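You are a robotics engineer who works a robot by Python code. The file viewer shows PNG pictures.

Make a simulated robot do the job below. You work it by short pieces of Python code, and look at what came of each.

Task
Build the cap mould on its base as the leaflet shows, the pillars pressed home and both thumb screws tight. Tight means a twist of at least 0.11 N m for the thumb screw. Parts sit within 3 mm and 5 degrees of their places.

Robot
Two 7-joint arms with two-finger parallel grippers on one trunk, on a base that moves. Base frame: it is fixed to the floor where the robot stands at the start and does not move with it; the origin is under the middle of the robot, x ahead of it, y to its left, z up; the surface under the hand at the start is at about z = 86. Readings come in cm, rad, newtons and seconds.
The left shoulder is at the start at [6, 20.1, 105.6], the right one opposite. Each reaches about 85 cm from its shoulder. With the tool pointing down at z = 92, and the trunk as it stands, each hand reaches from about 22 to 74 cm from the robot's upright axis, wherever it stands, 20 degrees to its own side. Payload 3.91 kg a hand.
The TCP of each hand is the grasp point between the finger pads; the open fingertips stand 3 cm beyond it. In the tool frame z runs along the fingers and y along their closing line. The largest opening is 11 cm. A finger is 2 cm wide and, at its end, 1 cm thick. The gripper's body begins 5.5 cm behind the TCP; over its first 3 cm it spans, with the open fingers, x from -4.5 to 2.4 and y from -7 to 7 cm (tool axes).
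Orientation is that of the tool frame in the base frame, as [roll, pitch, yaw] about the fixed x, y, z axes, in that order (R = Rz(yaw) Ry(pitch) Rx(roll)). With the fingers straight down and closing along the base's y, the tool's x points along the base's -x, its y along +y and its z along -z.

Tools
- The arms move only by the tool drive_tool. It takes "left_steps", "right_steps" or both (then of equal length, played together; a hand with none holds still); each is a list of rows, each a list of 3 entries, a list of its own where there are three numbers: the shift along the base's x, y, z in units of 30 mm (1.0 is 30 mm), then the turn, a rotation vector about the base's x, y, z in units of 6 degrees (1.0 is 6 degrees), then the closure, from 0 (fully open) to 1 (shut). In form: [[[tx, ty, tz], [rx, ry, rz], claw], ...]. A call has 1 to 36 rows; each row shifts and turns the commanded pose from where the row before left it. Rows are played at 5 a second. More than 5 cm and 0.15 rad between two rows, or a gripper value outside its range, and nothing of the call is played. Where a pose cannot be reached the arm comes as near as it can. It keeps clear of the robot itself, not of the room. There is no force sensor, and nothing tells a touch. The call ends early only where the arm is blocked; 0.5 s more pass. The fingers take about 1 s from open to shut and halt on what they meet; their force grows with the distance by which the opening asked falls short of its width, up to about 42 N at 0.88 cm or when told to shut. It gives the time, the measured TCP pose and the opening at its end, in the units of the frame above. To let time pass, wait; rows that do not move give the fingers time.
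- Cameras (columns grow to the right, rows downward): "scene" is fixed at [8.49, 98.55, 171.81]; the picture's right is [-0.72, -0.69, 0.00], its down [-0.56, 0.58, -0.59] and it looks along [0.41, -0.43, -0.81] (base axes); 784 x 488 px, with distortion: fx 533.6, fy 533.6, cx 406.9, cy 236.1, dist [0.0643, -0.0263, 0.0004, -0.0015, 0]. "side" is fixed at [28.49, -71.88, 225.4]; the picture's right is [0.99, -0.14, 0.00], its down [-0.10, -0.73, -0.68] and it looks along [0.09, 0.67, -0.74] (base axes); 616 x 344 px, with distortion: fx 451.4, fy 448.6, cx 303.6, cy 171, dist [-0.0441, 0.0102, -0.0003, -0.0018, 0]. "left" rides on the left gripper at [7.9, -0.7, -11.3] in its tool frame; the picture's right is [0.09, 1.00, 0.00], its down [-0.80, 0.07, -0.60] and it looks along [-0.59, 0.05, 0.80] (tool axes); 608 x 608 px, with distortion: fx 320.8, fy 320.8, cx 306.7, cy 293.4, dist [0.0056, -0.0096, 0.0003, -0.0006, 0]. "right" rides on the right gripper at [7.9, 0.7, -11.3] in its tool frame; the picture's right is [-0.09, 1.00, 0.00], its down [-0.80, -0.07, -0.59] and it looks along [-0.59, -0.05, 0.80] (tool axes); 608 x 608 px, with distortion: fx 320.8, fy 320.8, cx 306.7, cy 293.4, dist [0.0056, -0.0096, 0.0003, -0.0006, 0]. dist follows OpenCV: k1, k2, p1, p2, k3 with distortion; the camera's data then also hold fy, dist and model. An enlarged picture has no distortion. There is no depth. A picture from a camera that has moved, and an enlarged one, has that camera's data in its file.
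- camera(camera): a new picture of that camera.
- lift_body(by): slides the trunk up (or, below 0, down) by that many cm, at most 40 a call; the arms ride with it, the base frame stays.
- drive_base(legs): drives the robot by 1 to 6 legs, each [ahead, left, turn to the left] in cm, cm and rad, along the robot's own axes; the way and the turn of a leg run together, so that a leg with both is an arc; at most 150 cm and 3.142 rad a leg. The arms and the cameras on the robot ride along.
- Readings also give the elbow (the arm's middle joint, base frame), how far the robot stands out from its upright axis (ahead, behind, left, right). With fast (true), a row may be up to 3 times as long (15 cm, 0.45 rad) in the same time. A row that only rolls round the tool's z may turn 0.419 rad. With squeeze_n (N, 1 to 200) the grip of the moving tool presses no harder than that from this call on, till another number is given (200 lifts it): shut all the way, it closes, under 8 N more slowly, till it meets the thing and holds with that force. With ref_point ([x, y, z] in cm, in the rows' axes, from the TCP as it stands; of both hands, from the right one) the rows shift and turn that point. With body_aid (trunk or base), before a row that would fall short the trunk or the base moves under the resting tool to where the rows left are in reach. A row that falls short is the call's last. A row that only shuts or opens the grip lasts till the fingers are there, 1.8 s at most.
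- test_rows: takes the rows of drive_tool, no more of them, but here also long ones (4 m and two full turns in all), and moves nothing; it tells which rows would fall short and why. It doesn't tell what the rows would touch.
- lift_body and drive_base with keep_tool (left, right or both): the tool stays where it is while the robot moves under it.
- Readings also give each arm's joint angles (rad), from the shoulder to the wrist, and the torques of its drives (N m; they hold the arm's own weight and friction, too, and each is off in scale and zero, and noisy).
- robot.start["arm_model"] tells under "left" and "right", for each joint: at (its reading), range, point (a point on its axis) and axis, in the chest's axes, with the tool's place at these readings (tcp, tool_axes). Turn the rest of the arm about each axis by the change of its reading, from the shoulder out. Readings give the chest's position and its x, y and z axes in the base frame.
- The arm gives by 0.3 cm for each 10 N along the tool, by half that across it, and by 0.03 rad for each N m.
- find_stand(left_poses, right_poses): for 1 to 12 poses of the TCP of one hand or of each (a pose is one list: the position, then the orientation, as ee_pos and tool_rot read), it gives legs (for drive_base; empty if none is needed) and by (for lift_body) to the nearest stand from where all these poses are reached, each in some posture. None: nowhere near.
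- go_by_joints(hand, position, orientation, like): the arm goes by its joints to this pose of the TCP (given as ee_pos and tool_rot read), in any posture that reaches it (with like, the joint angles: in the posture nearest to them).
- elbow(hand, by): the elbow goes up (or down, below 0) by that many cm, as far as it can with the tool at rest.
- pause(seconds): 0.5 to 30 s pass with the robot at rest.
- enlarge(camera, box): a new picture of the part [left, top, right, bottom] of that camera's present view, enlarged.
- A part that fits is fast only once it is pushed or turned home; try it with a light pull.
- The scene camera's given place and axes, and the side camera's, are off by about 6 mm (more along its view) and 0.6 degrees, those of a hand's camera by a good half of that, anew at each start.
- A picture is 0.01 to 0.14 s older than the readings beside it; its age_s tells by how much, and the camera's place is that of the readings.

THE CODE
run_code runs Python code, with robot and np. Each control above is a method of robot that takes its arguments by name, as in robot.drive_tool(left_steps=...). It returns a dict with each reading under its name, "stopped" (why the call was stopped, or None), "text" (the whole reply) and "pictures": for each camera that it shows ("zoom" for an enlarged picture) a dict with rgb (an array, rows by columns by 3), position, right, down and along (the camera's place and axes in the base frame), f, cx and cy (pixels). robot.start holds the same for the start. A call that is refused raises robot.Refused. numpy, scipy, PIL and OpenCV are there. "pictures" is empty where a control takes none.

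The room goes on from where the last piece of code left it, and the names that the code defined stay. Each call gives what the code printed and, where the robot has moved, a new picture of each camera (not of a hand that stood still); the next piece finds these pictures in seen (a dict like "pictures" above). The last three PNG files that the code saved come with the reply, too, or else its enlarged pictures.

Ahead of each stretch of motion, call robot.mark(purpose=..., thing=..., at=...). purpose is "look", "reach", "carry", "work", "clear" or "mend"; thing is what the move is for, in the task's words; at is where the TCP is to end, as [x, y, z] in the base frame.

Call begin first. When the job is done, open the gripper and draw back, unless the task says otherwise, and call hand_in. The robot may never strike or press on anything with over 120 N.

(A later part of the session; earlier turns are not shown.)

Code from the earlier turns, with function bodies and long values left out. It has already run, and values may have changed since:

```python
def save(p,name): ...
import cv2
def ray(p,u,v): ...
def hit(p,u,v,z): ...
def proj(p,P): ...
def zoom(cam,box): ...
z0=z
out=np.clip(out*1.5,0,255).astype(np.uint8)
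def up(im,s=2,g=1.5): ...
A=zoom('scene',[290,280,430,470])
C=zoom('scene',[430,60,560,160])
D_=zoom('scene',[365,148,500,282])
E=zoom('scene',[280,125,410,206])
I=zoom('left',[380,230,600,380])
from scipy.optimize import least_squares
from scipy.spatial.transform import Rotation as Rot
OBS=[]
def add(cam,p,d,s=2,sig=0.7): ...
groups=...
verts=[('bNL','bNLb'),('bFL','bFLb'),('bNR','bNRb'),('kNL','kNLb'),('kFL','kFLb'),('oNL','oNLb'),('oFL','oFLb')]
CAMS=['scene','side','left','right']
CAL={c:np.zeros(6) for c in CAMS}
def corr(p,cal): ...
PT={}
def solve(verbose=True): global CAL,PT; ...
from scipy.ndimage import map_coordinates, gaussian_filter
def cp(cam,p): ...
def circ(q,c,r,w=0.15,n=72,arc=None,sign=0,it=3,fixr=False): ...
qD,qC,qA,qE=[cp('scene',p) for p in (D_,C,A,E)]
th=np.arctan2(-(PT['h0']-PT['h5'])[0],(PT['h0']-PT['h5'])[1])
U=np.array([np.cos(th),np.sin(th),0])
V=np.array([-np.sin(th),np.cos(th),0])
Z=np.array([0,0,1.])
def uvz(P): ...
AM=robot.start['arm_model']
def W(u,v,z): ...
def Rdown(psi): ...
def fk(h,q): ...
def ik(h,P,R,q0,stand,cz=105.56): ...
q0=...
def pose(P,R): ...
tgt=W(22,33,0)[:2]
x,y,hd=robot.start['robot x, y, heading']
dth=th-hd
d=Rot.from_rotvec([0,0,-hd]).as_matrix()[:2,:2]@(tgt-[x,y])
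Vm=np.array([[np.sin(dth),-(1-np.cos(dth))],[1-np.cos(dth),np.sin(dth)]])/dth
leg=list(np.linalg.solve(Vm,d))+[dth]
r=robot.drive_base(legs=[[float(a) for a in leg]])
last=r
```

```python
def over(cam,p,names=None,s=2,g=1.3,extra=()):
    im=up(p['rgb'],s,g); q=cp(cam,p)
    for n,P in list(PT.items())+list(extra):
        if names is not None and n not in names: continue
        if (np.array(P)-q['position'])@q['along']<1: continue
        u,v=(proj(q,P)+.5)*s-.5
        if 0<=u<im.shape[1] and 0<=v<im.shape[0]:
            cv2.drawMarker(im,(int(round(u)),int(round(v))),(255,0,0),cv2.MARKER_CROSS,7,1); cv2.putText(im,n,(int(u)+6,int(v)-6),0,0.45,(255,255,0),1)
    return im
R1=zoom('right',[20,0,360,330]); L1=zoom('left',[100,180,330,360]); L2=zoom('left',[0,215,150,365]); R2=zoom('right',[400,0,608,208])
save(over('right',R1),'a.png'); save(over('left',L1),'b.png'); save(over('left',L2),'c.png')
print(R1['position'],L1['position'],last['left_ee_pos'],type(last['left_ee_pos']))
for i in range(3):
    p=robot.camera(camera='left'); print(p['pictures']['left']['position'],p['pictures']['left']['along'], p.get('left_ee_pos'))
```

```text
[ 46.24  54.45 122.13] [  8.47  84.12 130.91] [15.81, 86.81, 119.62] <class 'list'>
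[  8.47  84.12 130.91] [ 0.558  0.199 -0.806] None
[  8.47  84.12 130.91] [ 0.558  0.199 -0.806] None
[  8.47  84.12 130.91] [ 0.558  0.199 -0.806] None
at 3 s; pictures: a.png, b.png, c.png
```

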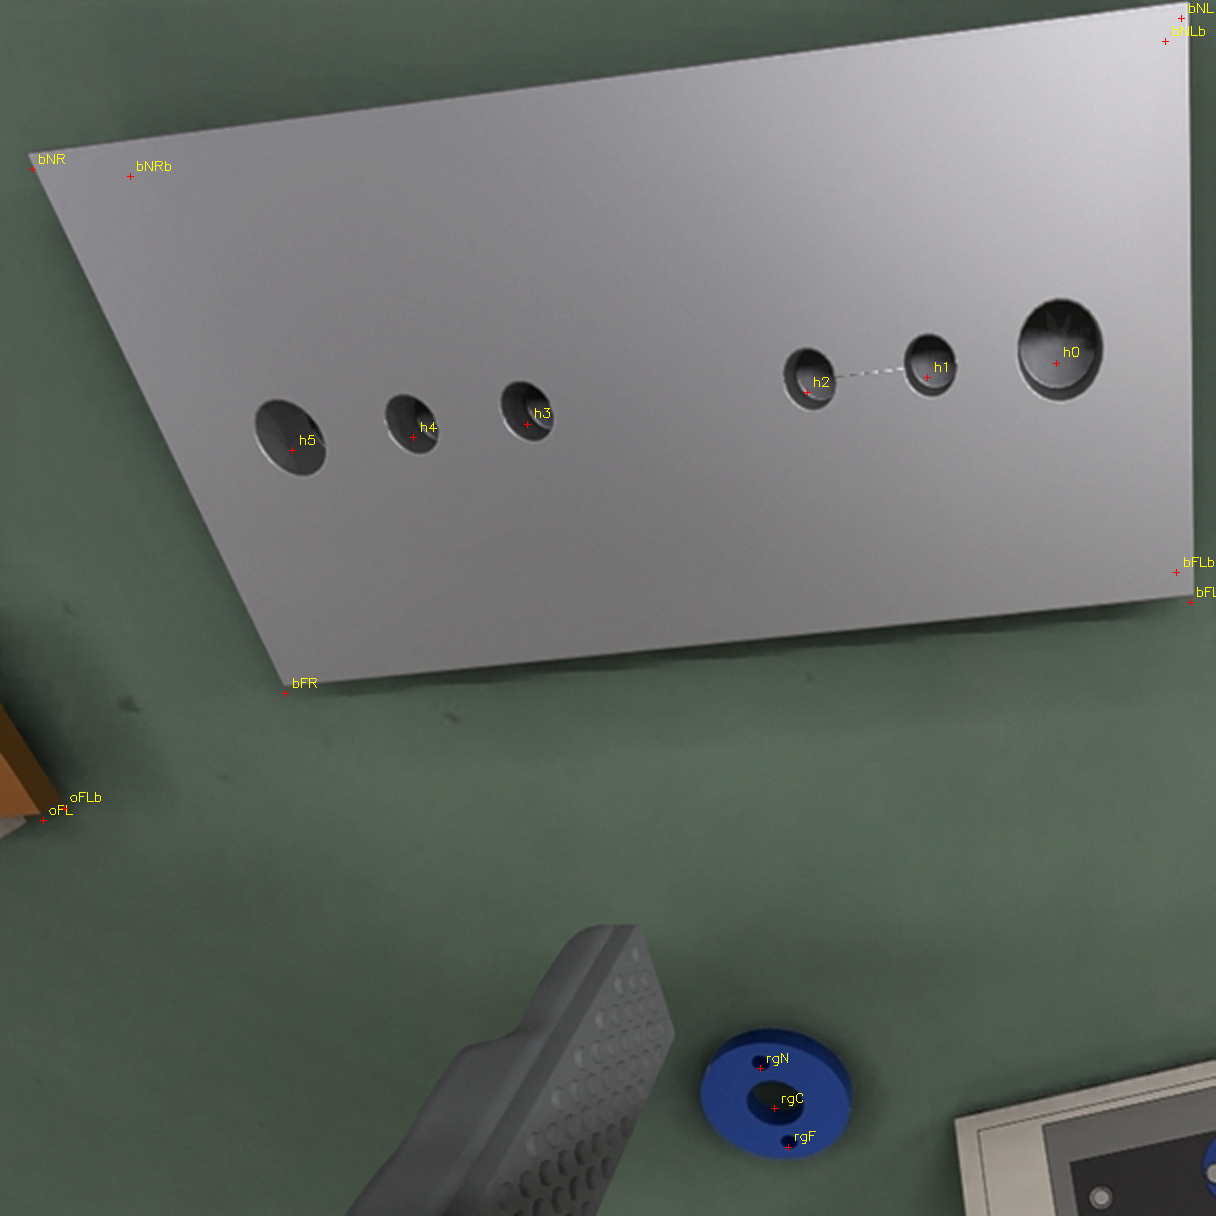

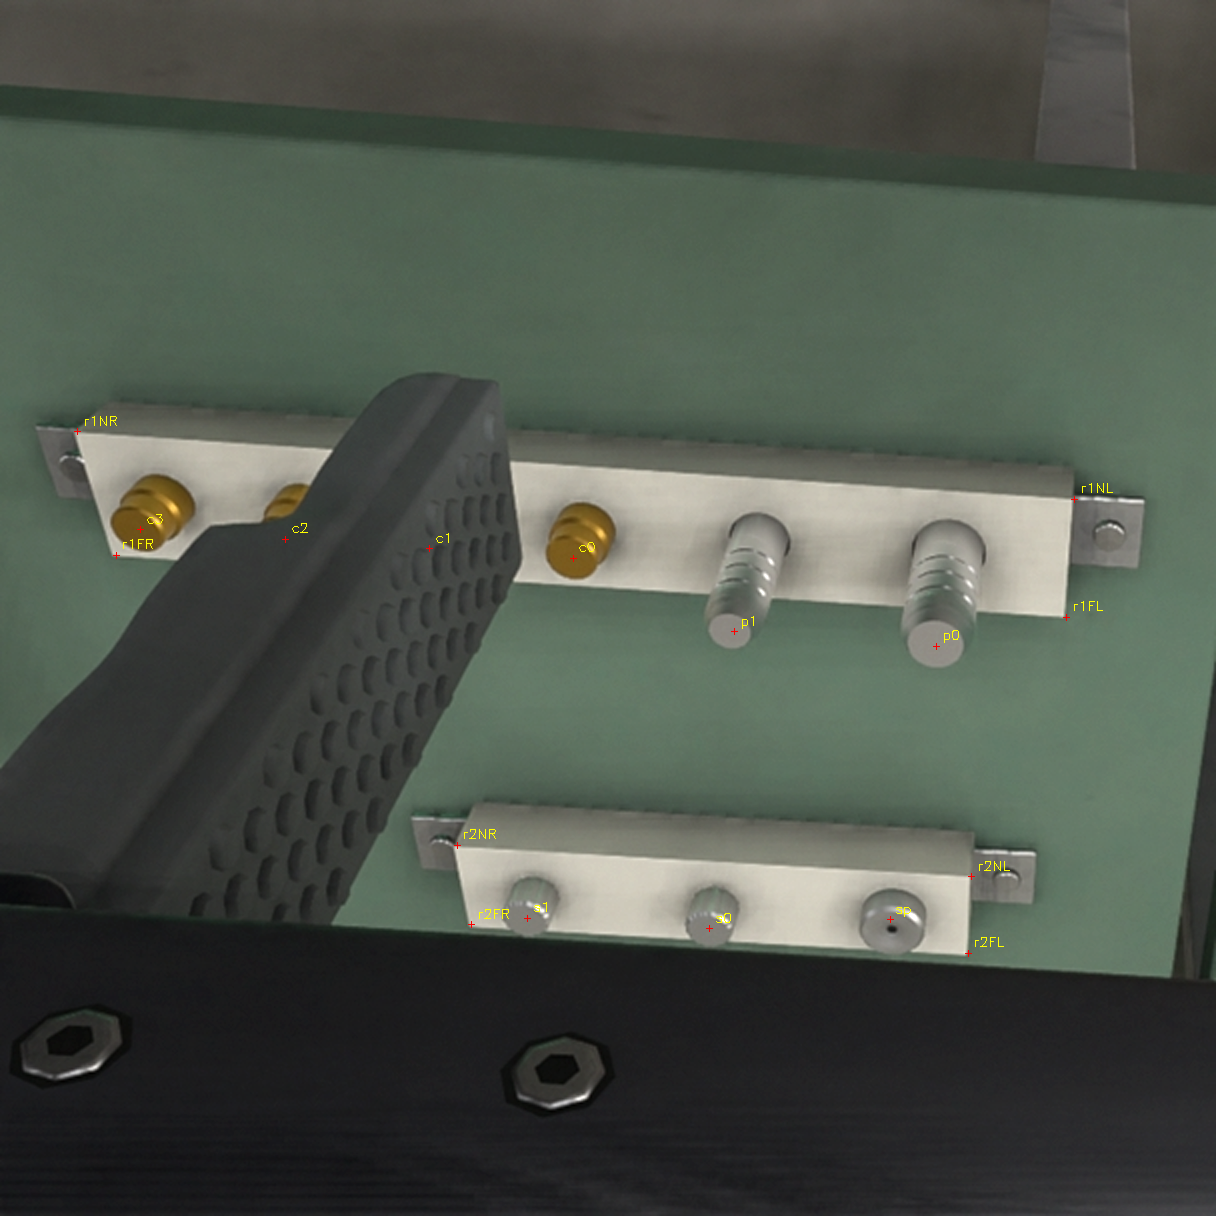

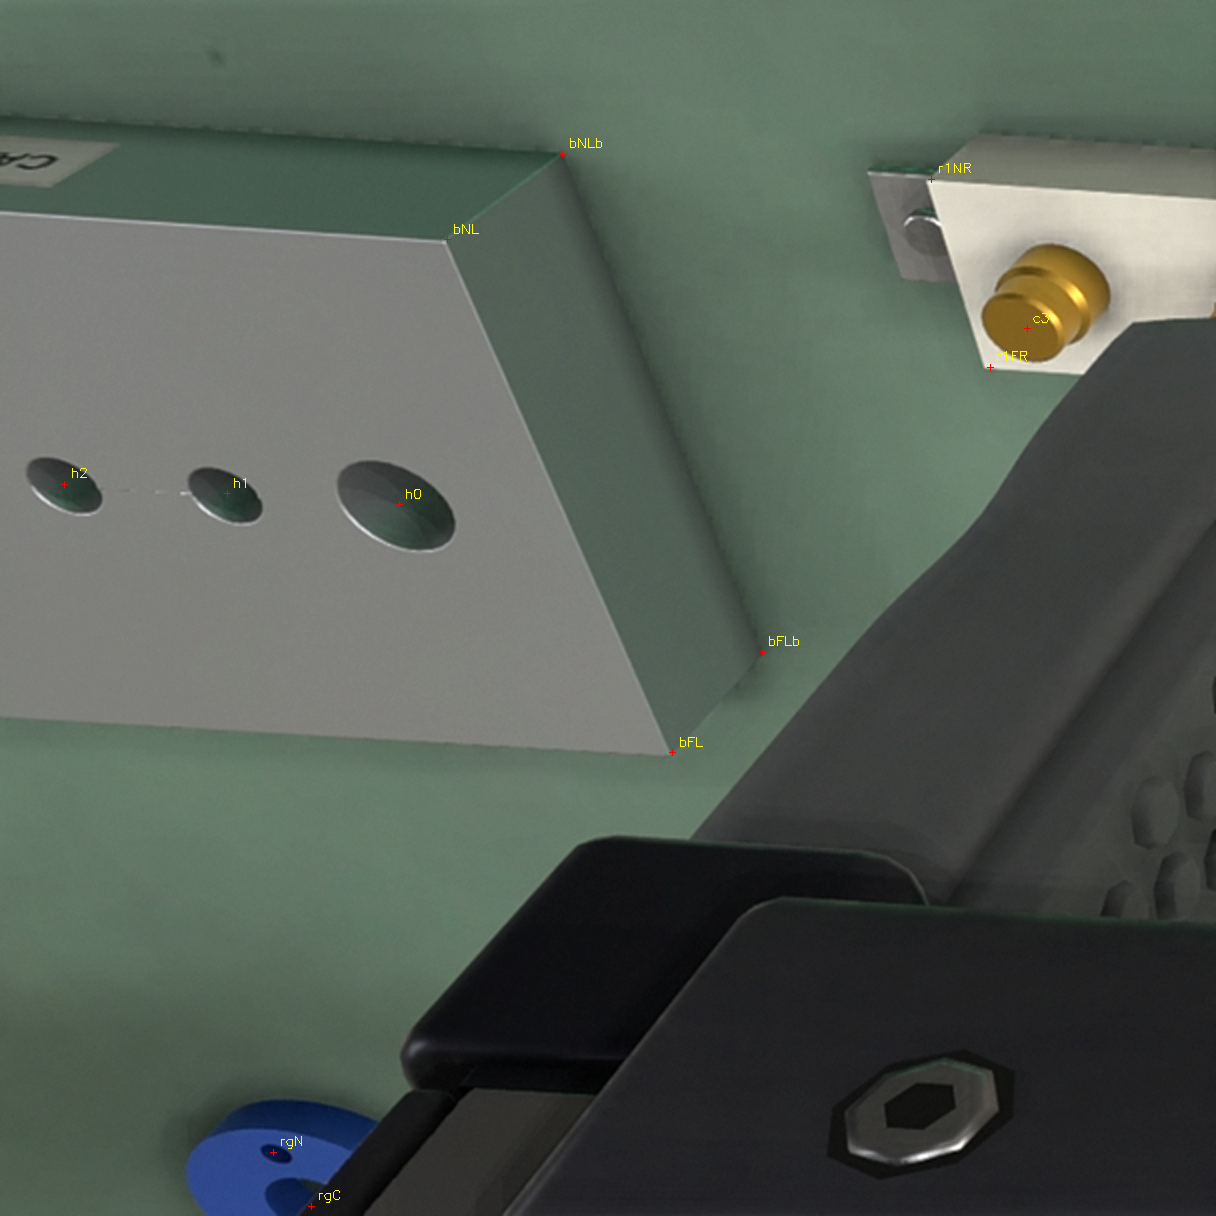

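```python
RAD=dict(h0=1.03,h1=.63,h2=.63,h3=.63,h4=.63,h5=.83,o0=.83,o1=.9,o2=.9,o3=.9,o4=.9,o5=1.03,k0=1.03,k5=.83,kC=.62,kL=.32,kR=.32,rgC=1.13,rgF=.35,rgN=.35,p0=.75,p1=.54)
def addc(cam,p,names,guess=None,sig=0.35,w=0.2,s=2,quiet=False):
    q=cp(cam,p)
    for n in names:
        c0=PT[n] if not guess or n not in guess else hit(q,guess[n][0]/s,guess[n][1]/s,PT[n][2])
        c,r,e=circ(q,c0,RAD[n],w=w); u,v=proj(q,c)
        if not quiet: print(n,(uvz(c)-uvz(PT[n])).round(3),round(r,3),round(e,3))
        if e<0.03 and abs(r-RAD[n])<0.05:
            OBS[:]=[o for o in OBS if not(o[1] is p and o[2]==n)]; OBS.append((cam,p,n,u,v,sig))
def vkey(c,p): return (c,)+tuple(np.round(p['position'],2))+tuple(np.round(p['along'],4))
VIEW={}
extra_res=lambda P,idx,cal:[]
def solve(verbose=True):
    global CAL,PT,VIEW
    names=sorted({o[2] for o in OBS}); idx={n:i for i,n in enumerate(names)}
    vk=sorted({vkey(o[0],o[1]) for o in OBS if o[0] in('left','right')}); vi={k:i for i,k in enumerate(vk)}
    x0=[CAL[c] for c in CAMS]+[VIEW.get(k,np.zeros(6)) for k in vk]; n0=24+6*len(vk)
    for n in names:
        if n in PT: x0.append(PT[n])
        else:
            o=[o for o in OBS if o[2]==n][0]; x0.append(hit(o[1],o[3],o[4],88))
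    x0=np.concatenate(x0)
    pics={}
    for i,o in enumerate(OBS): pics.setdefault(id(o[1]),[]).append(i)
    G=[]
    for ii in pics.values():
        c,p=OBS[ii[0]][:2]; q=corr(p,np.zeros(6))
        G.append((c,np.array(q['position']),np.array([q['right'],q['down'],q['along']]).T,p['f'],np.array([p['cx'],p['cy']]),vi.get(vkey(c,p)),ii,[idx[OBS[i][2]] for i in ii],np.array([OBS[i][3:5] for i in ii]),np.array([OBS[i][5] for i in ii])[:,None]))
    def res(x):
        cal={c:x[6*i:6*i+6] for i,c in enumerate(CAMS)}; Vw=x[24:n0].reshape(-1,6); P=x[n0:].reshape(-1,3); ro=np.zeros((len(OBS),2)); r=[]
        for c,o,R,f,cc,k,ii,pi,uv,sg in G:
            k6=cal[c]+(Vw[k] if k is not None else 0)
            X=(P[pi]-(o+R@k6[:3]))@(R@cv2.Rodrigues(k6[3:])[0])
            ro[ii]=(cc+f*X[:,:2]/X[:,2:]-uv)/sg
        r=list(ro.ravel())
        for c in CAMS:
            sp,sr=(0.4,0.007) if c in('scene','side') else (0.2,0.004)
            r+=list(cal[c][:3]/sp/[1,1,1.5])+list(cal[c][3:]/sr)
        r+=list((Vw/[.03,.03,.03,.001,.001,.001]).ravel())
        for g in groups:
            zz=np.array([P[idx[n],2] for n in g if n in idx]); r+=list((zz-zz.mean())/0.01)
        for a,b in verts: r+=list((P[idx[a],:2]-P[idx[b],:2])/0.01)
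        r+=list((P[:,2]-88)/20)+list(extra_res(P,idx,cal))
        return np.array(r)
    s=least_squares(res,x0,loss='soft_l1',f_scale=2,x_scale='jac',max_nfev=25)
    CAL={c:s.x[6*i:6*i+6] for i,c in enumerate(CAMS)}; PT.update({n:s.x[n0+3*i:n0+3+3*i] for n,i in idx.items()})
    VIEW={k:s.x[24+6*i:30+6*i] for k,i in vi.items()}
    r=res(s.x)[:2*len(OBS)].reshape(-1,2)
    if verbose:
        print('rms',np.sqrt((r**2).mean()))
        for o,e in zip(OBS,r):
            if np.hypot(*e)>2.5: print('  big',o[0],o[2],e.round(1))
        for c in CAMS: print(c,CAL[c][:3].round(2),np.degrees(CAL[c][3:]).round(2))
        for k in vk: print(k[0],np.array(k[1:4]),VIEW[k][:3].round(3),(VIEW[k][3:]*1000).round(1))
hs=['h%d'%i for i in range(6)]
addc('scene',D_,hs,quiet=True); addc('scene',C,['o%d'%i for i in range(6)]+['k0','k5','kC','kL','kR'],quiet=True); addc('scene',E,['rgC','rgF','rgN'],quiet=True)
addc('right',R1,hs,guess=dict(h0=(1060,350),h1=(930,365),h2=(809,378),h3=(527,411),h4=(411,424),h5=(290,437)))
add('right',R1,dict(bNR=(28,153),bNL=(1188,1),bFL=(1193,594),bFR=(285,685),rgN=(760,1062),rgF=(789,1141),rgC=(775.5,1102),oFL=(40,814)))
addc('left',L2,['h0','h1','h2']); add('left',L2,dict(bNL=(444,241),bFL=(671,755),bNLb=(561,154),r1NR=(927,180),r1FR=(985,368),c3=(1025,327),rgN=(276,1153)),sig=1)
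add('left',L1,dict(r1NR=(75,431),r1FR=(113,555),r1NL=(1072,498),r1FL=(1066,617),p0=(936,644),p1=(729.5,631),c0=(573,556),c3=(137,527),r2NL=(970,876),r2FL=(968,954),r2NR=(456,845),r2FR=(469,924),sp=(891.5,929)))
solve()
for n in PT: print(n,uvz(PT[n]).round(2),end='; ')
FL1=zoom('left',[130,210,250,330]); FL2=zoom('left',[380,225,500,345])
save(np.hstack([up(FL1['rgb'],1.5,1.8),up(FL2['rgb'],1.5,1.8)]),'a.png')
```

```text
h0 [-0.256  0.104  0.   ] 1.043 0.01
h1 [-0.251  0.108  0.   ] 0.644 0.007
h2 [-0.274  0.122  0.   ] 0.642 0.011
h3 [-0.274  0.099  0.   ] 0.632 0.01
h4 [-0.289  0.074  0.   ] 0.635 0.018
h5 [-0.286  0.082  0.   ] 0.835 0.012
h0 [ 0.036 -0.066  0.   ] 1.028 0.011
h1 [ 0.039 -0.05   0.   ] 0.631 0.015
h2 [ 0.028 -0.015  0.   ] 0.631 0.012
rms 0.41704695188950736
  big scene p0 [0.6 2.5]
scene [ 0.69  0.06 -0.51] [-0.22 -0.11  0.14]
side [ 0.5   0.14 -0.13] [-0.19  0.21 -0.14]
left [-0.01  0.09  0.03] [-0.17 -0.12  0.05]
right [-0.02 -0.12 -0.02] [-0.06  0.21 -0.23]
left [  7.27  46.41 130.86] [-0.01   0.012 -0.004] [-0.7 -0.2 -0.1]
left [  8.47  84.12 130.91] [ 0.009 -0.01   0.005] [0.5 0.  0.2]
right [ 36.21   7.93 122.06] [ 0.012 -0.014 -0.015] [0.7 0.5 0.1]
right [ 46.24  54.45 122.13] [-0.013  0.012  0.015] [-0.8 -0.3 -0.3]
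bFL [67.16 43.95 89.38]; bFLb [67.16 43.95 85.9 ]; bFR [67.23 17.95 89.38]; bNL [55.23 43.91 89.38]; bNLb [55.23 43.91 85.9 ]; bNR [55.31 17.9  89.38]; bNRb [55.31 17.9  85.9 ]; c0 [56.11 65.94 89.51]; c1 [56.13 61.9  89.51]; c2 [56.16 57.91 89.51]; c3 [56.15 53.95 89.51]; h0 [61.21 40.75 89.39]; h1 [61.22 37.55 89.39]; h2 [61.24 34.54 89.38]; h3 [61.25 27.33 89.38]; h4 [61.26 24.32 89.39]; h5 [61.26 21.11 89.38]; k0 [56.82  5.67 89.2 ]; k5 [ 56.86 -13.97  89.2 ]; kC [56.84 -4.16 89.2 ]; kFL [59.68  7.38 89.2 ]; kFLb [59.68  7.38 87.24]; kFR [ 59.74 -15.66  89.2 ]; kL [56.82 -2.15 89.2 ]; kNL [53.93  7.34 89.2 ]; kNLb [53.93  7.33 87.24]; kNR [ 53.96 -15.64  89.2 ]; kR [56.85 -6.17 89.2 ]; o0 [67.83  5.7  88.22]; o1 [67.84  2.49 88.22]; o2 [67.84 -0.51 88.22]; o3 [67.87 -7.73 88.22]; o4 [ 67.87 -10.73  88.22]; o5 [ 67.88 -13.93  88.22]; oFL [70.69  7.44 88.22]; oFLb [70.68  7.44 87.24]; oFR [ 70.74 -15.61  88.22]; oNL [64.91  7.4  88.22]; oNLb [64.91  7.4  87.24]; oNR [ 64.97 -15.61  88.22]; p0 [56.09 76.43 92.75]; p1 [56.13 70.95 92.69]; r1FL [58.08 80.   87.81]; r1FR [58.16 51.97 87.81]; r1NL [54.06 79.91 87.81]; r1NR [54.16 51.95 87.81]; r2FL [71.9  77.54 88.15]; r2FR [71.93 60.49 88.15]; r2NL [68.36 77.5  88.15]; r2NR [68.37 60.54 88.15]; rgC [85.46 27.66 86.82]; rgF [87.46 27.77 86.82]; rgN [83.46 27.54 86.82]; s0 [70.12 68.97 89.55]; s1 [70.14 63.   89.55]; sp [70.2  74.99 88.97];
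at 3 s; pictures: a.png
```

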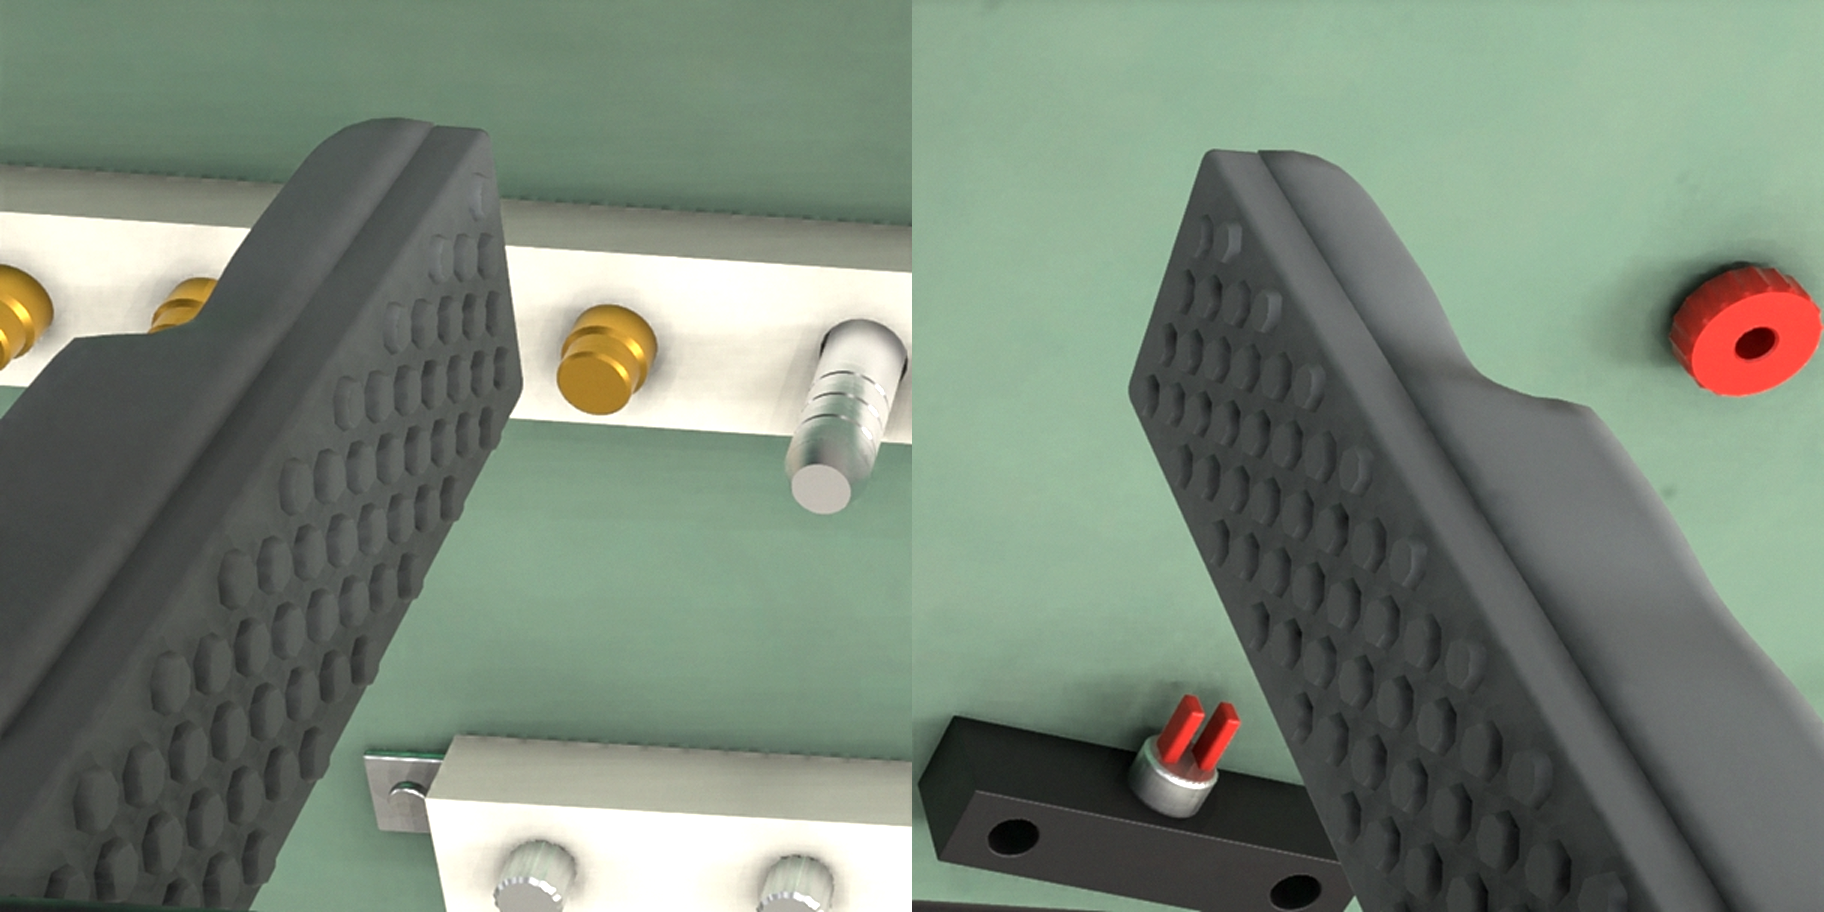

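```python
def TP(r,h): return np.array(r[h+'_ee_pos']),Rot.from_euler('xyz',r[h+'_tool_rot']).as_matrix()
def totool(q,r,h):
    p,R=TP(r,h); t=dict(q); t['position']=R.T@(q['position']-p)
    for k in('right','down','along'): t[k]=R.T@q[k]
    return t
for pic,pts,y in ((FL1,[(489,128),(524,388)],-5.48),(FL2,[(1207-912,149),(1127-912,392)],5.48)):
    t=totool(cp('left',pic),last,'left')
    for u,v in pts:
        d=ray(t,u/1.5,v/1.5); print(t['position']+d*(y-t['position'][1])/d[1])
print(t['position'],t['right'],t['along'])
a=cv2.resize(out[230:540,540:1000],None,fx=3,fy=3,interpolation=cv2.INTER_CUBIC); b=cv2.resize(out[230:540,1020:1480],None,fx=3,fy=3,interpolation=cv2.INTER_CUBIC)
save(np.vstack([a,b]),'a.png')
a=cv2.resize(out[680:930,650:900],None,fx=3,fy=3,interpolation=cv2.INTER_CUBIC); b=cv2.resize(out[680:930,1600:1850],None,fx=3,fy=3,interpolation=cv2.INTER_CUBIC)
c=cv2.resize(out[140:240,1380:1480],None,fx=5,fy=5,interpolation=cv2.INTER_CUBIC);d=cv2.resize(out[545:645,900:1000],None,fx=5,fy=5,interpolation=cv2.INTER_CUBIC);e=cv2.resize(out[540:640,1865:1965],None,fx=5,fy=5,interpolation=cv2.INTER_CUBIC)
save(np.vstack([np.hstack([a,b]),np.hstack([c,d,e])]),'b.png')
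```

```text
[ 0.782 -5.48   2.704]
[-1.1   -5.48   2.714]
[0.597 5.48  3.066]
[-1.332  5.48   3.063]
[  7.725  -0.762 -11.29 ] [0.086 0.996 0.001] [-0.595  0.051  0.802]
at 3 s; pictures: a.png, b.png
```

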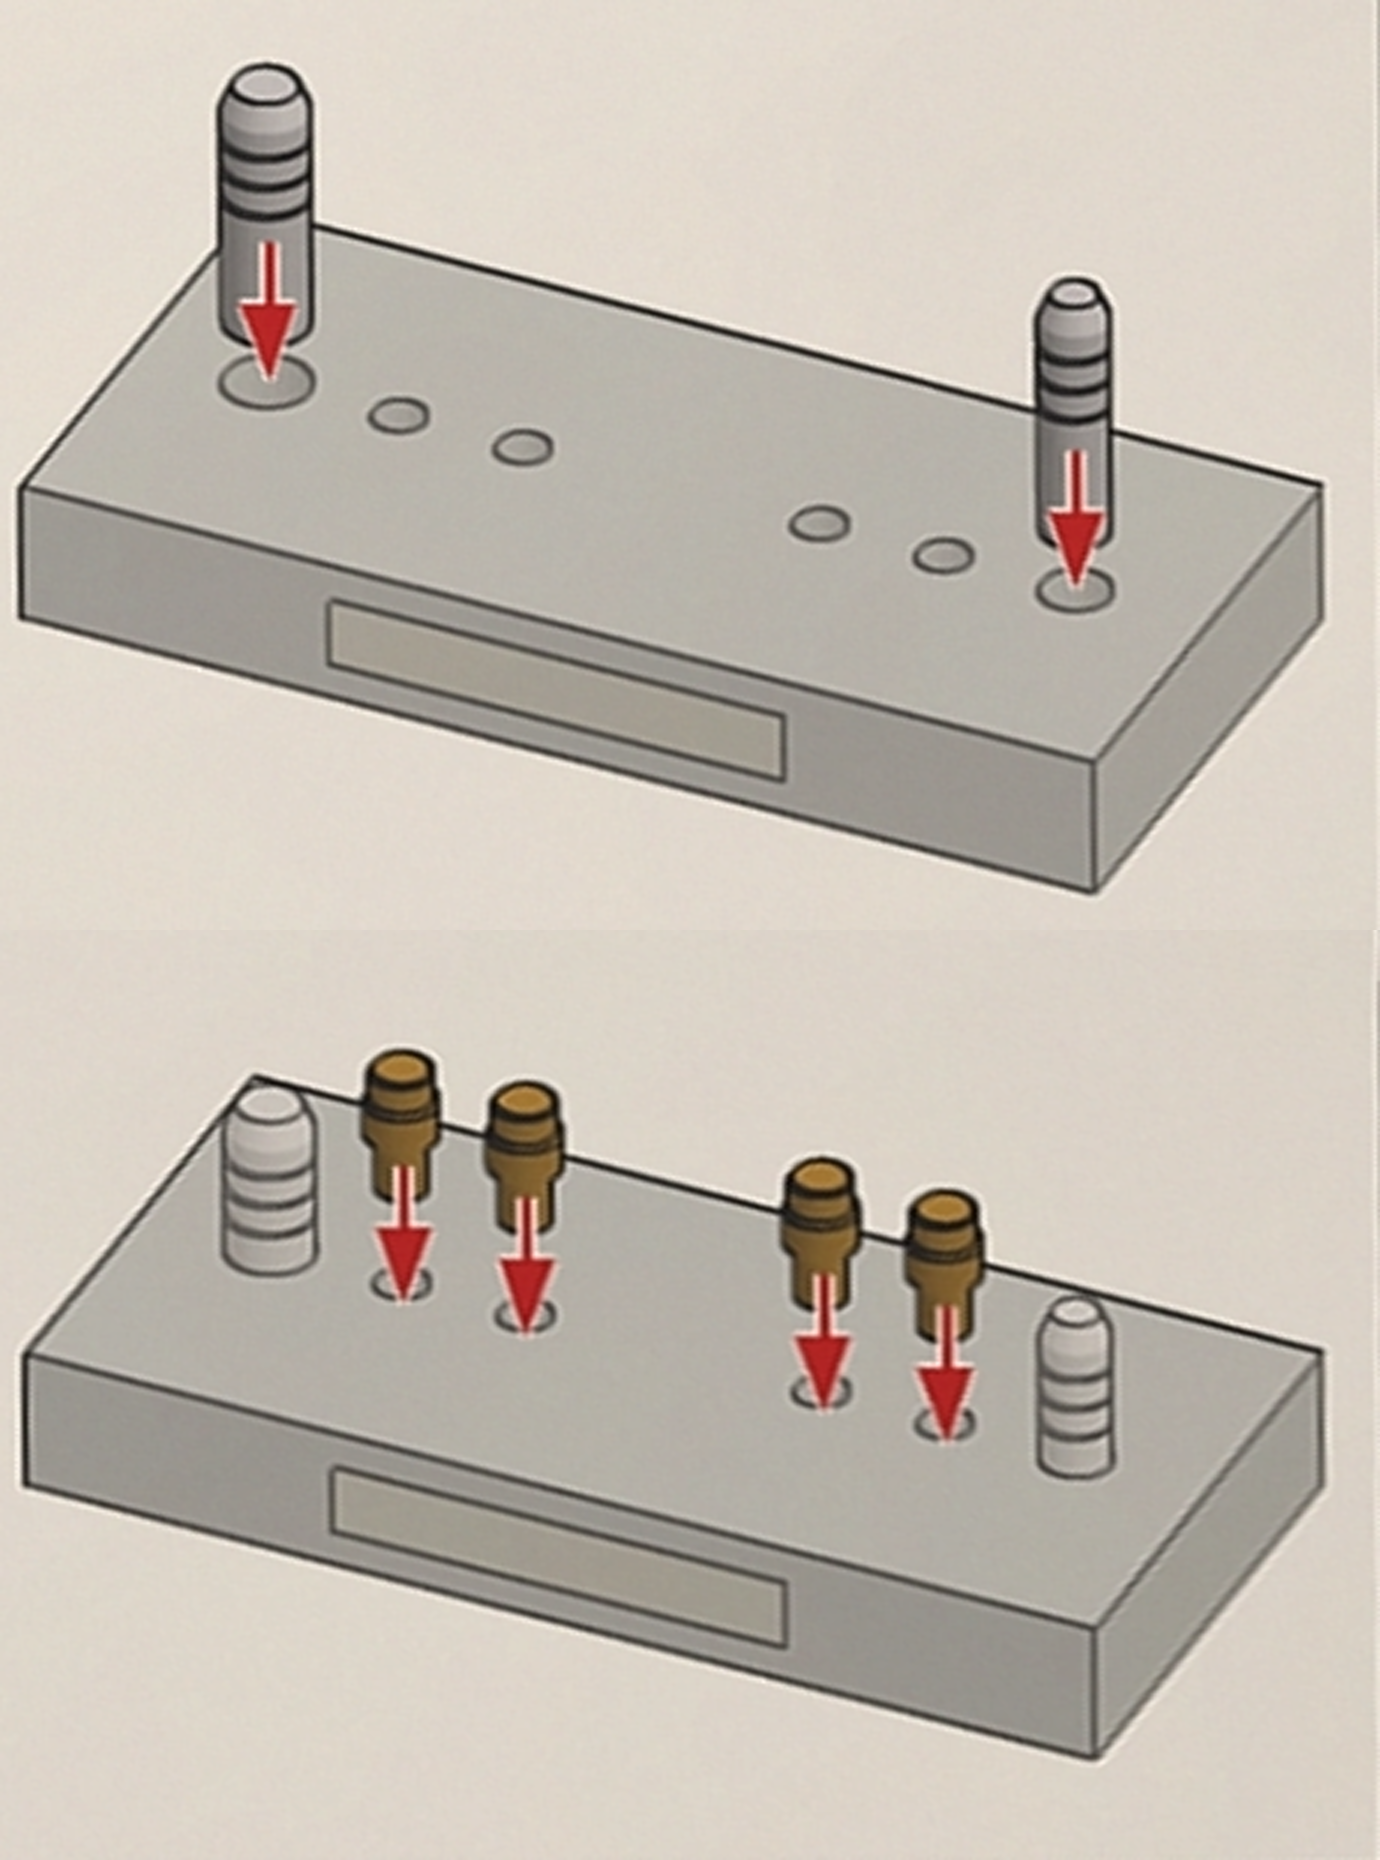

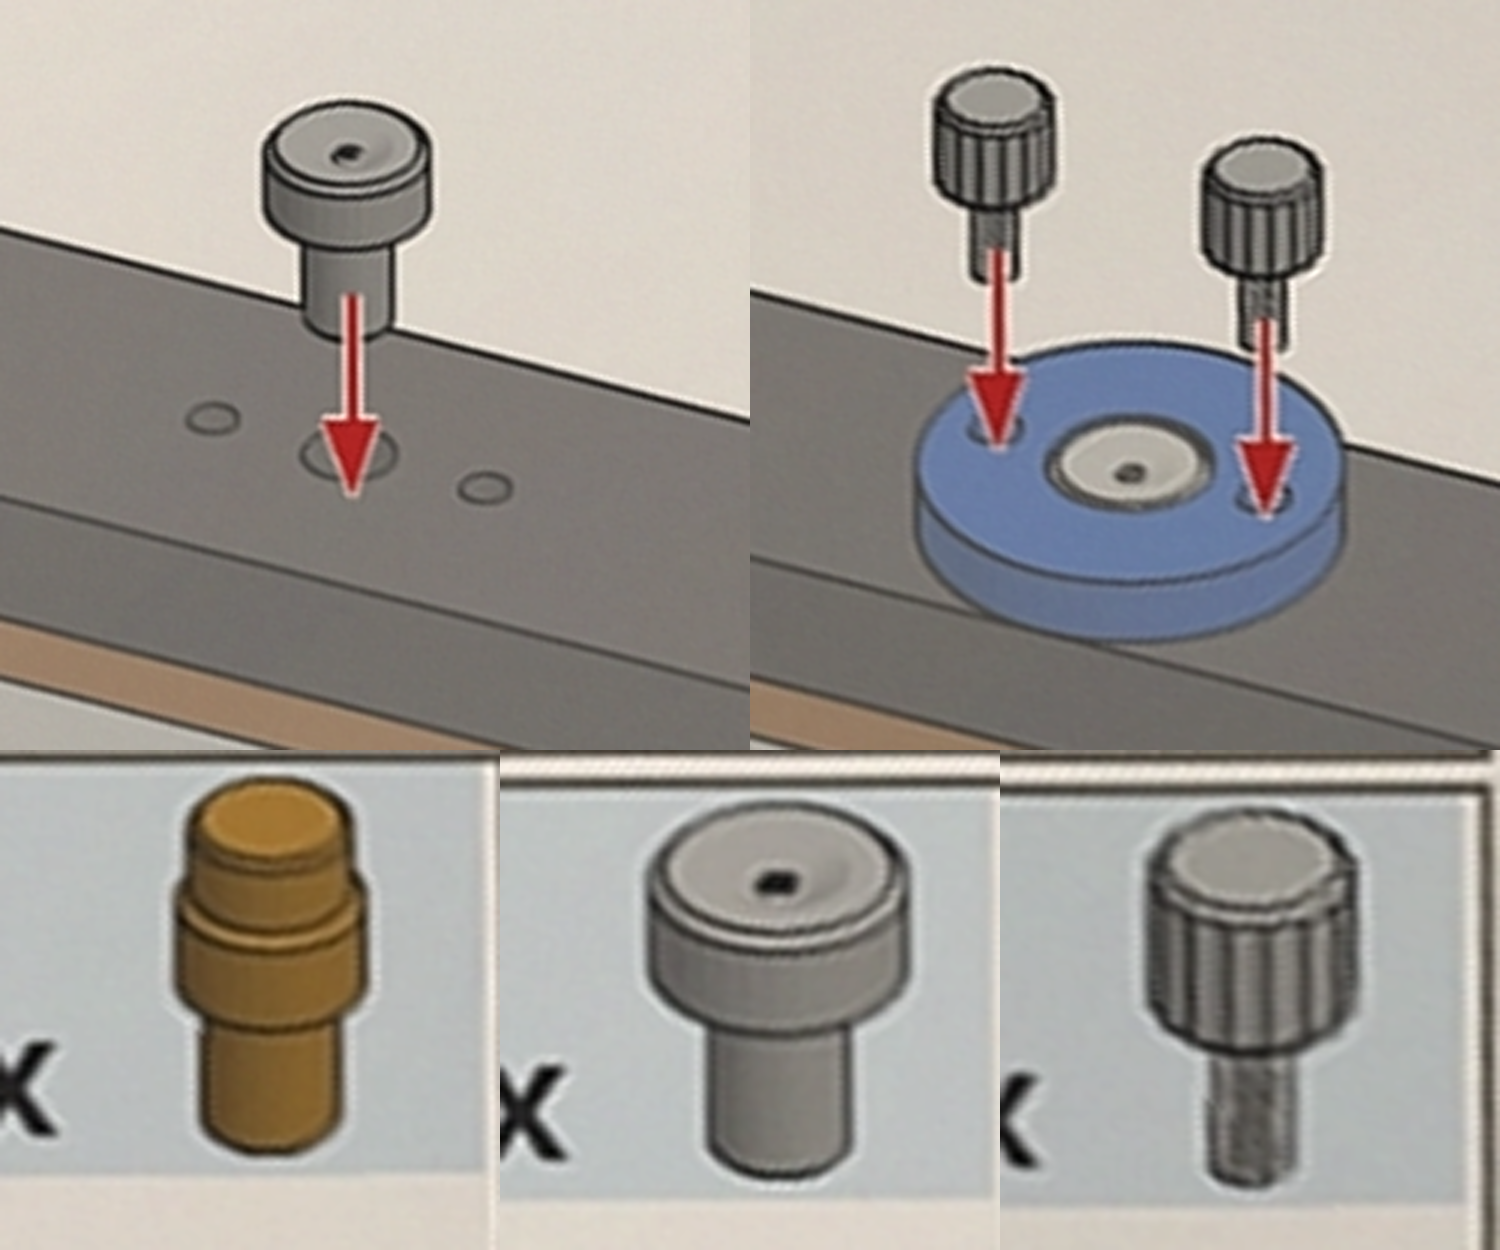

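```python
th=np.arctan2(-(PT['h0']-PT['h5'])[0],(PT['h0']-PT['h5'])[1]); U=np.array([np.cos(th),np.sin(th),0]); V=np.array([-np.sin(th),np.cos(th),0])
CMD={h:list(TP(last,h))+[0.] for h in('left','right')}
LOG=[]
def claw(o): return float(np.clip(1-o/11.,0,1))
def psi_of(R): 
    x=-R[:,0]; return np.degrees(np.arctan2(x@V,x@U))
def curve(P,rad):
    P=[np.array(p,float) for p in P]; o=[P[0]]
    for i in range(1,len(P)-1):
        a,b=P[i-1]-P[i],P[i+1]-P[i]; la,lb=np.linalg.norm(a),np.linalg.norm(b)
        ri=rad[i-1] if np.ndim(rad) else rad
        ra,rb=(ri if np.ndim(ri) else (ri,ri))
        A_=P[i]+a/la*min(ra,la*(1 if i==1 else .5)); B_=P[i]+b/lb*min(rb,lb*(1 if i==len(P)-2 else .5))
        o+=[(1-t)**2*A_+2*t*(1-t)*P[i]+t*t*B_ for t in np.linspace(0,1,15)]
    o.append(P[-1]); o=np.array(o); s=np.r_[0,np.cumsum(np.linalg.norm(np.diff(o,axis=0),axis=1))]
    return o,s
def prof(n,ramp=0.25):
    t=(np.arange(n)+.5)/n; v=np.minimum(1,np.minimum(t,1-t)/ramp) if n>2 else np.ones(n); return np.cumsum(v)/v.sum()
def plan(h,pts,R=None,c=None,n=None,rad=3,vmax=4.0,rot=(0,1),cl=(0,1),rv=None,ramp=.25,start=None):
    p0,R0,c0=start or CMD[h]; o,s=curve([p0]+list(pts),rad)
    if rv is None: rv=np.zeros(3) if R is None else Rot.from_matrix(R@R0.T).as_rotvec()
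    c=c0 if c is None else c
    for m in ([n] if n else range(1,80)):
        f=prof(m,ramp); P=np.stack([np.interp(f*s[-1],s,o[:,k]) for k in range(3)],-1); dP=np.diff(np.vstack([p0,P]),axis=0)
        t=(np.arange(m)+1)/m; fr=np.clip((t-rot[0])/(rot[1]-rot[0]),0,1); dR=np.diff(np.r_[0,fr])[:,None]*rv
        if np.linalg.norm(dP,axis=1).max()<=vmax and np.linalg.norm(dR,axis=1).max()<=0.145: break
    cc=c0+(c-c0)*np.clip((t-cl[0])/(cl[1]-cl[0]),0,1)
    return [[list(map(float,dP[i]/3)),list(map(float,np.degrees(dR[i])/6)),float(cc[i])] for i in range(m)]
def endof(h,rows,start=None):
    p,R,c=start or CMD[h]; p=p.copy()
    for a,b,c in rows: p=p+3*np.array(a); R=Rot.from_rotvec(np.radians(6*np.array(b))).as_matrix()@R
    return [p,R,c]
def hold(c,n=1): return [[[0.,0.,0.],[0.,0.,0.],float(c)] for _ in range(n)]
def status(h):
    p,R=TP(last,h); e=Rot.from_matrix(R@CMD[h][1].T).as_rotvec()
    tl=R[:,2]
    print(h,'t',last['time_s'],'uvz',uvz(p).round(2),'psi %.1f'%psi_of(R),'lean(u,v) mrad',(np.array([tl@U,tl@V])*1e3).round(1),'err',uvz(p-CMD[h][0]).round(2),(uvz(e)*1e3).round(1),'open',last[h+'_opening'],'\n   q',last[h+'_joint angles'],'tau',last[h+'_joint torques'])
def play(left=None,right=None,quiet=False,**kw):
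    global last
    a={}
    if left and right:
        n=max(len(left),len(right)); left=left+hold(left[-1][2],n-len(left)); right=right+hold(right[-1][2],n-len(right))
    if left: a['left_steps']=left
    if right: a['right_steps']=right
    last=robot.drive_tool(**a,**kw); LOG.append(last)
    for h,rows in(('left',left),('right',right)):
        if rows:
            CMD[h]=endof(h,rows)
            if not quiet: status(h)
    if last['stopped']: print('STOPPED',last['stopped'])
    return last
def mark(p,t,at): robot.mark(purpose=p,thing=t,at=[round(float(a),2) for a in at])
tl=PT['p0']*[1,1,0]+[0,0,97.5]; tr=W(67.8,-8,102)
rl=plan('left',[tl+[0,0,8],tl],Rdown(90),claw(4.0),rad=8,rot=(0,.9),cl=(.2,.8)); rr=plan('right',[tr],Rdown(-90),claw(8.0))
n=max(len(rl),len(rr)); rl=plan('left',[tl+[0,0,8],tl],Rdown(90),claw(4.0),rad=8,rot=(0,.9),cl=(.2,.8),n=n); rr=plan('right',[tr],Rdown(-90),claw(8.0),n=n)
print(n, robot.test_rows(left_steps=rl,right_steps=rr)['text'])
```

```text
17 every row is in reach
at 3 s; pictures: scene, side
```

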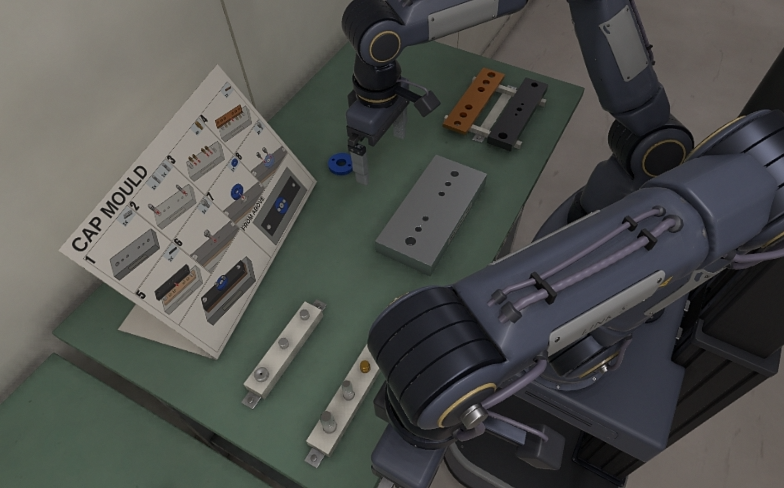

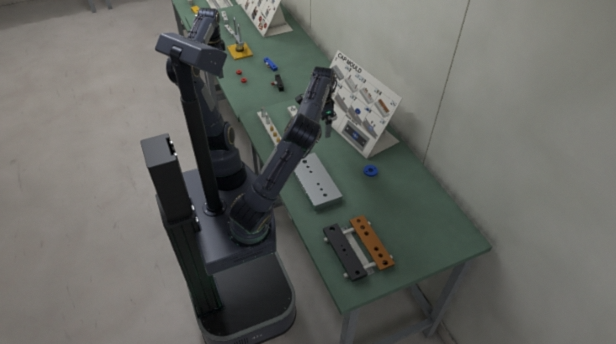

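```python
mark('reach','thick pillar',tl); play(rl,rr); print(last['text'])
```

```text
left t 7.4 uvz [56.19 75.98 97.37] psi 89.9 lean(u,v) mrad [-5.6  2. ] err [-0.08 -0.31 -0.13] [ 2.   5.6 -1.9] open 4.0 
   q [1.145, 0.152, 0.613, 1.901, -0.471, 0.983, 1.274] tau [-1.63, -8.67, 1.77, -4.24, 0.08, 0.11, -0.06]
right t 7.4 uvz [ 67.98  -8.1  102.06] psi -90.1 lean(u,v) mrad [ 0.6 -2. ] err [ 0.18 -0.1   0.06] [-2.  -0.6 -2.5] open 8.01 
   q [0.195, 0.354, -0.162, 1.51, -0.295, 1.178, 1.318] tau [-3.18, -11.46, 1.92, -7.15, 0.1, -0.19, 0.05]
time_s: 7.4
left_ee_pos: [33.83, 88.24, 97.37]
left_tool_rot: [3.136, 0.002, -1.302]
left_opening: 4.0
left_joint angles: [1.145, 0.152, 0.613, 1.901, -0.471, 0.983, 1.274]
left_joint torques: [-1.63, -8.67, 1.77, -4.24, 0.08, 0.11, -0.06]
left_elbow: [11.94, 74.27, 135.45]
right_ee_pos: [67.67, 10.37, 102.06]
right_tool_rot: [3.141, 0.002, 1.839]
right_opening: 8.01
right_joint angles: [0.195, 0.354, -0.162, 1.51, -0.295, 1.178, 1.318]
right_joint torques: [-3.18, -11.46, 1.92, -7.15, 0.1, -0.19, 0.05]
right_elbow: [38.58, 10.07, 134.43]
left joints allow a turn about the tool's z of: [4.887, -1.745]
right joints allow a turn about the tool's z of: [2.618, -4.538]
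trunk travel left (down, up): [-50.0, 9.0]
robot x, y, heading: [13.21, 37.18, 0.255]
stands out: [51.2, 28.7, 48.6, 44.6]
chest position: [13.51, 37.5, 105.6]
chest axes: [[0.9667, 0.2558, -0.0014], [-0.2558, 0.9667, -0.0001], [0.0013, 0.0005, 1.0]]
at 7 s; pictures: scene, right, left, side
```

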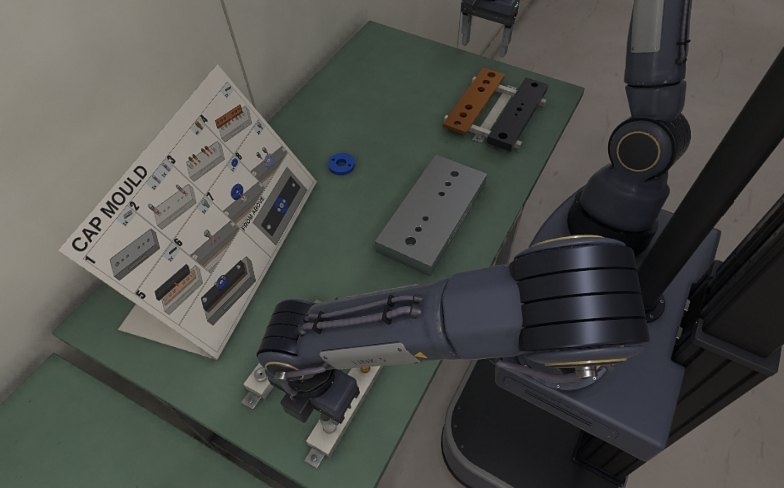

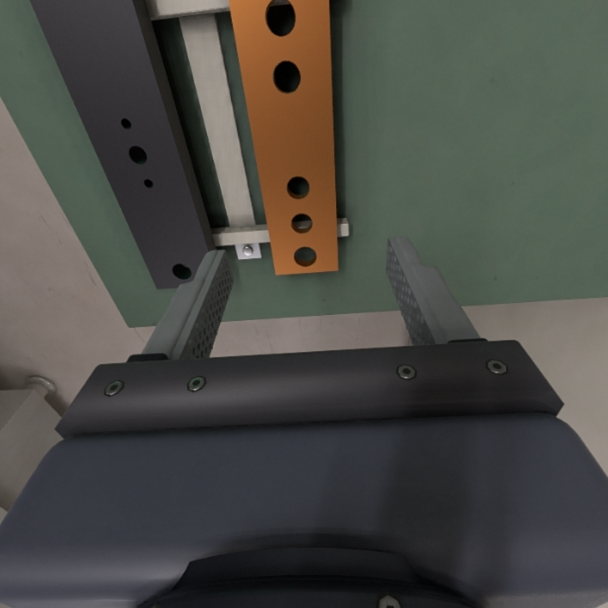

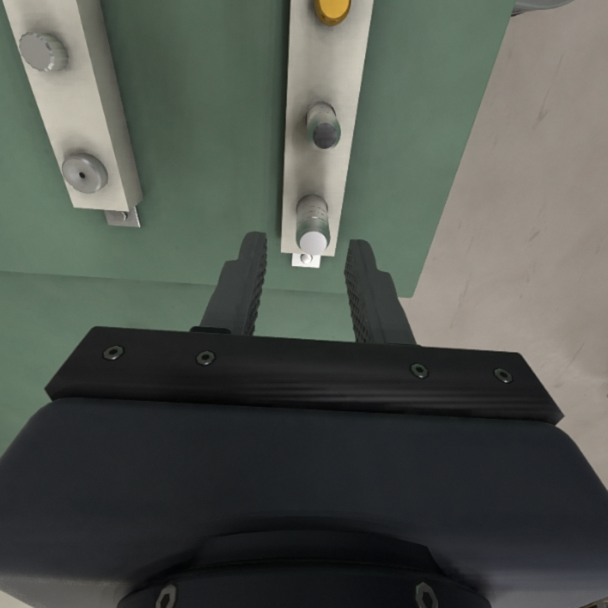

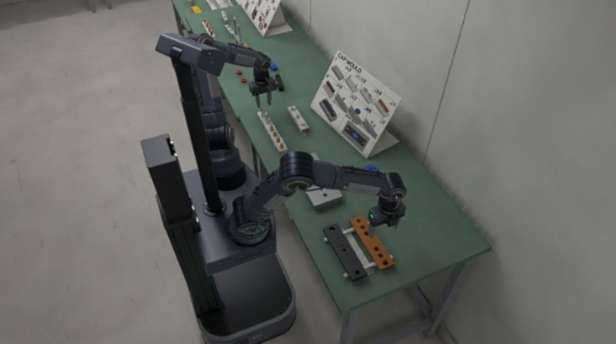

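```python
L3=zoom('left',[190,0,470,280]); L4=zoom('left',[0,10,230,240]); R3=zoom('right',[90,0,380,290]); S3=last
save(over('left',L3),'a.png'); save(over('left',L4),'b.png'); save(over('right',R3),'c.png')
print(L3['position'], last['pictures']['left']['position'] if 'left' in last['pictures'] else None)
t=totool(corr(L3,np.zeros(6)),last,'left'); print(t['position'],t['right'],t['along'])
t=totool(corr(L1,np.zeros(6)),{'left_ee_pos':[15.81, 86.81, 119.62],'left_tool_rot':[-3.138, -0.003, -2.882]},'left'); print(t['position'],t['right'],t['along'])
t=totool(corr(I,np.zeros(6)),robot.start,'left'); print(t['position'],t['right'],t['along'])
```

```text
[ 36.63  80.96 108.61] None
[  7.74   -0.703 -11.26 ] [0.088 0.996 0.001] [-0.593  0.051  0.804]
[  7.818  -0.756 -11.264] [ 0.088  0.996 -0.001] [-0.593  0.052  0.804]
[  7.722  -0.582 -11.352] [0.087 0.996 0.001] [-0.591  0.05   0.805]
at 7 s; pictures: a.png, b.png, c.png
```

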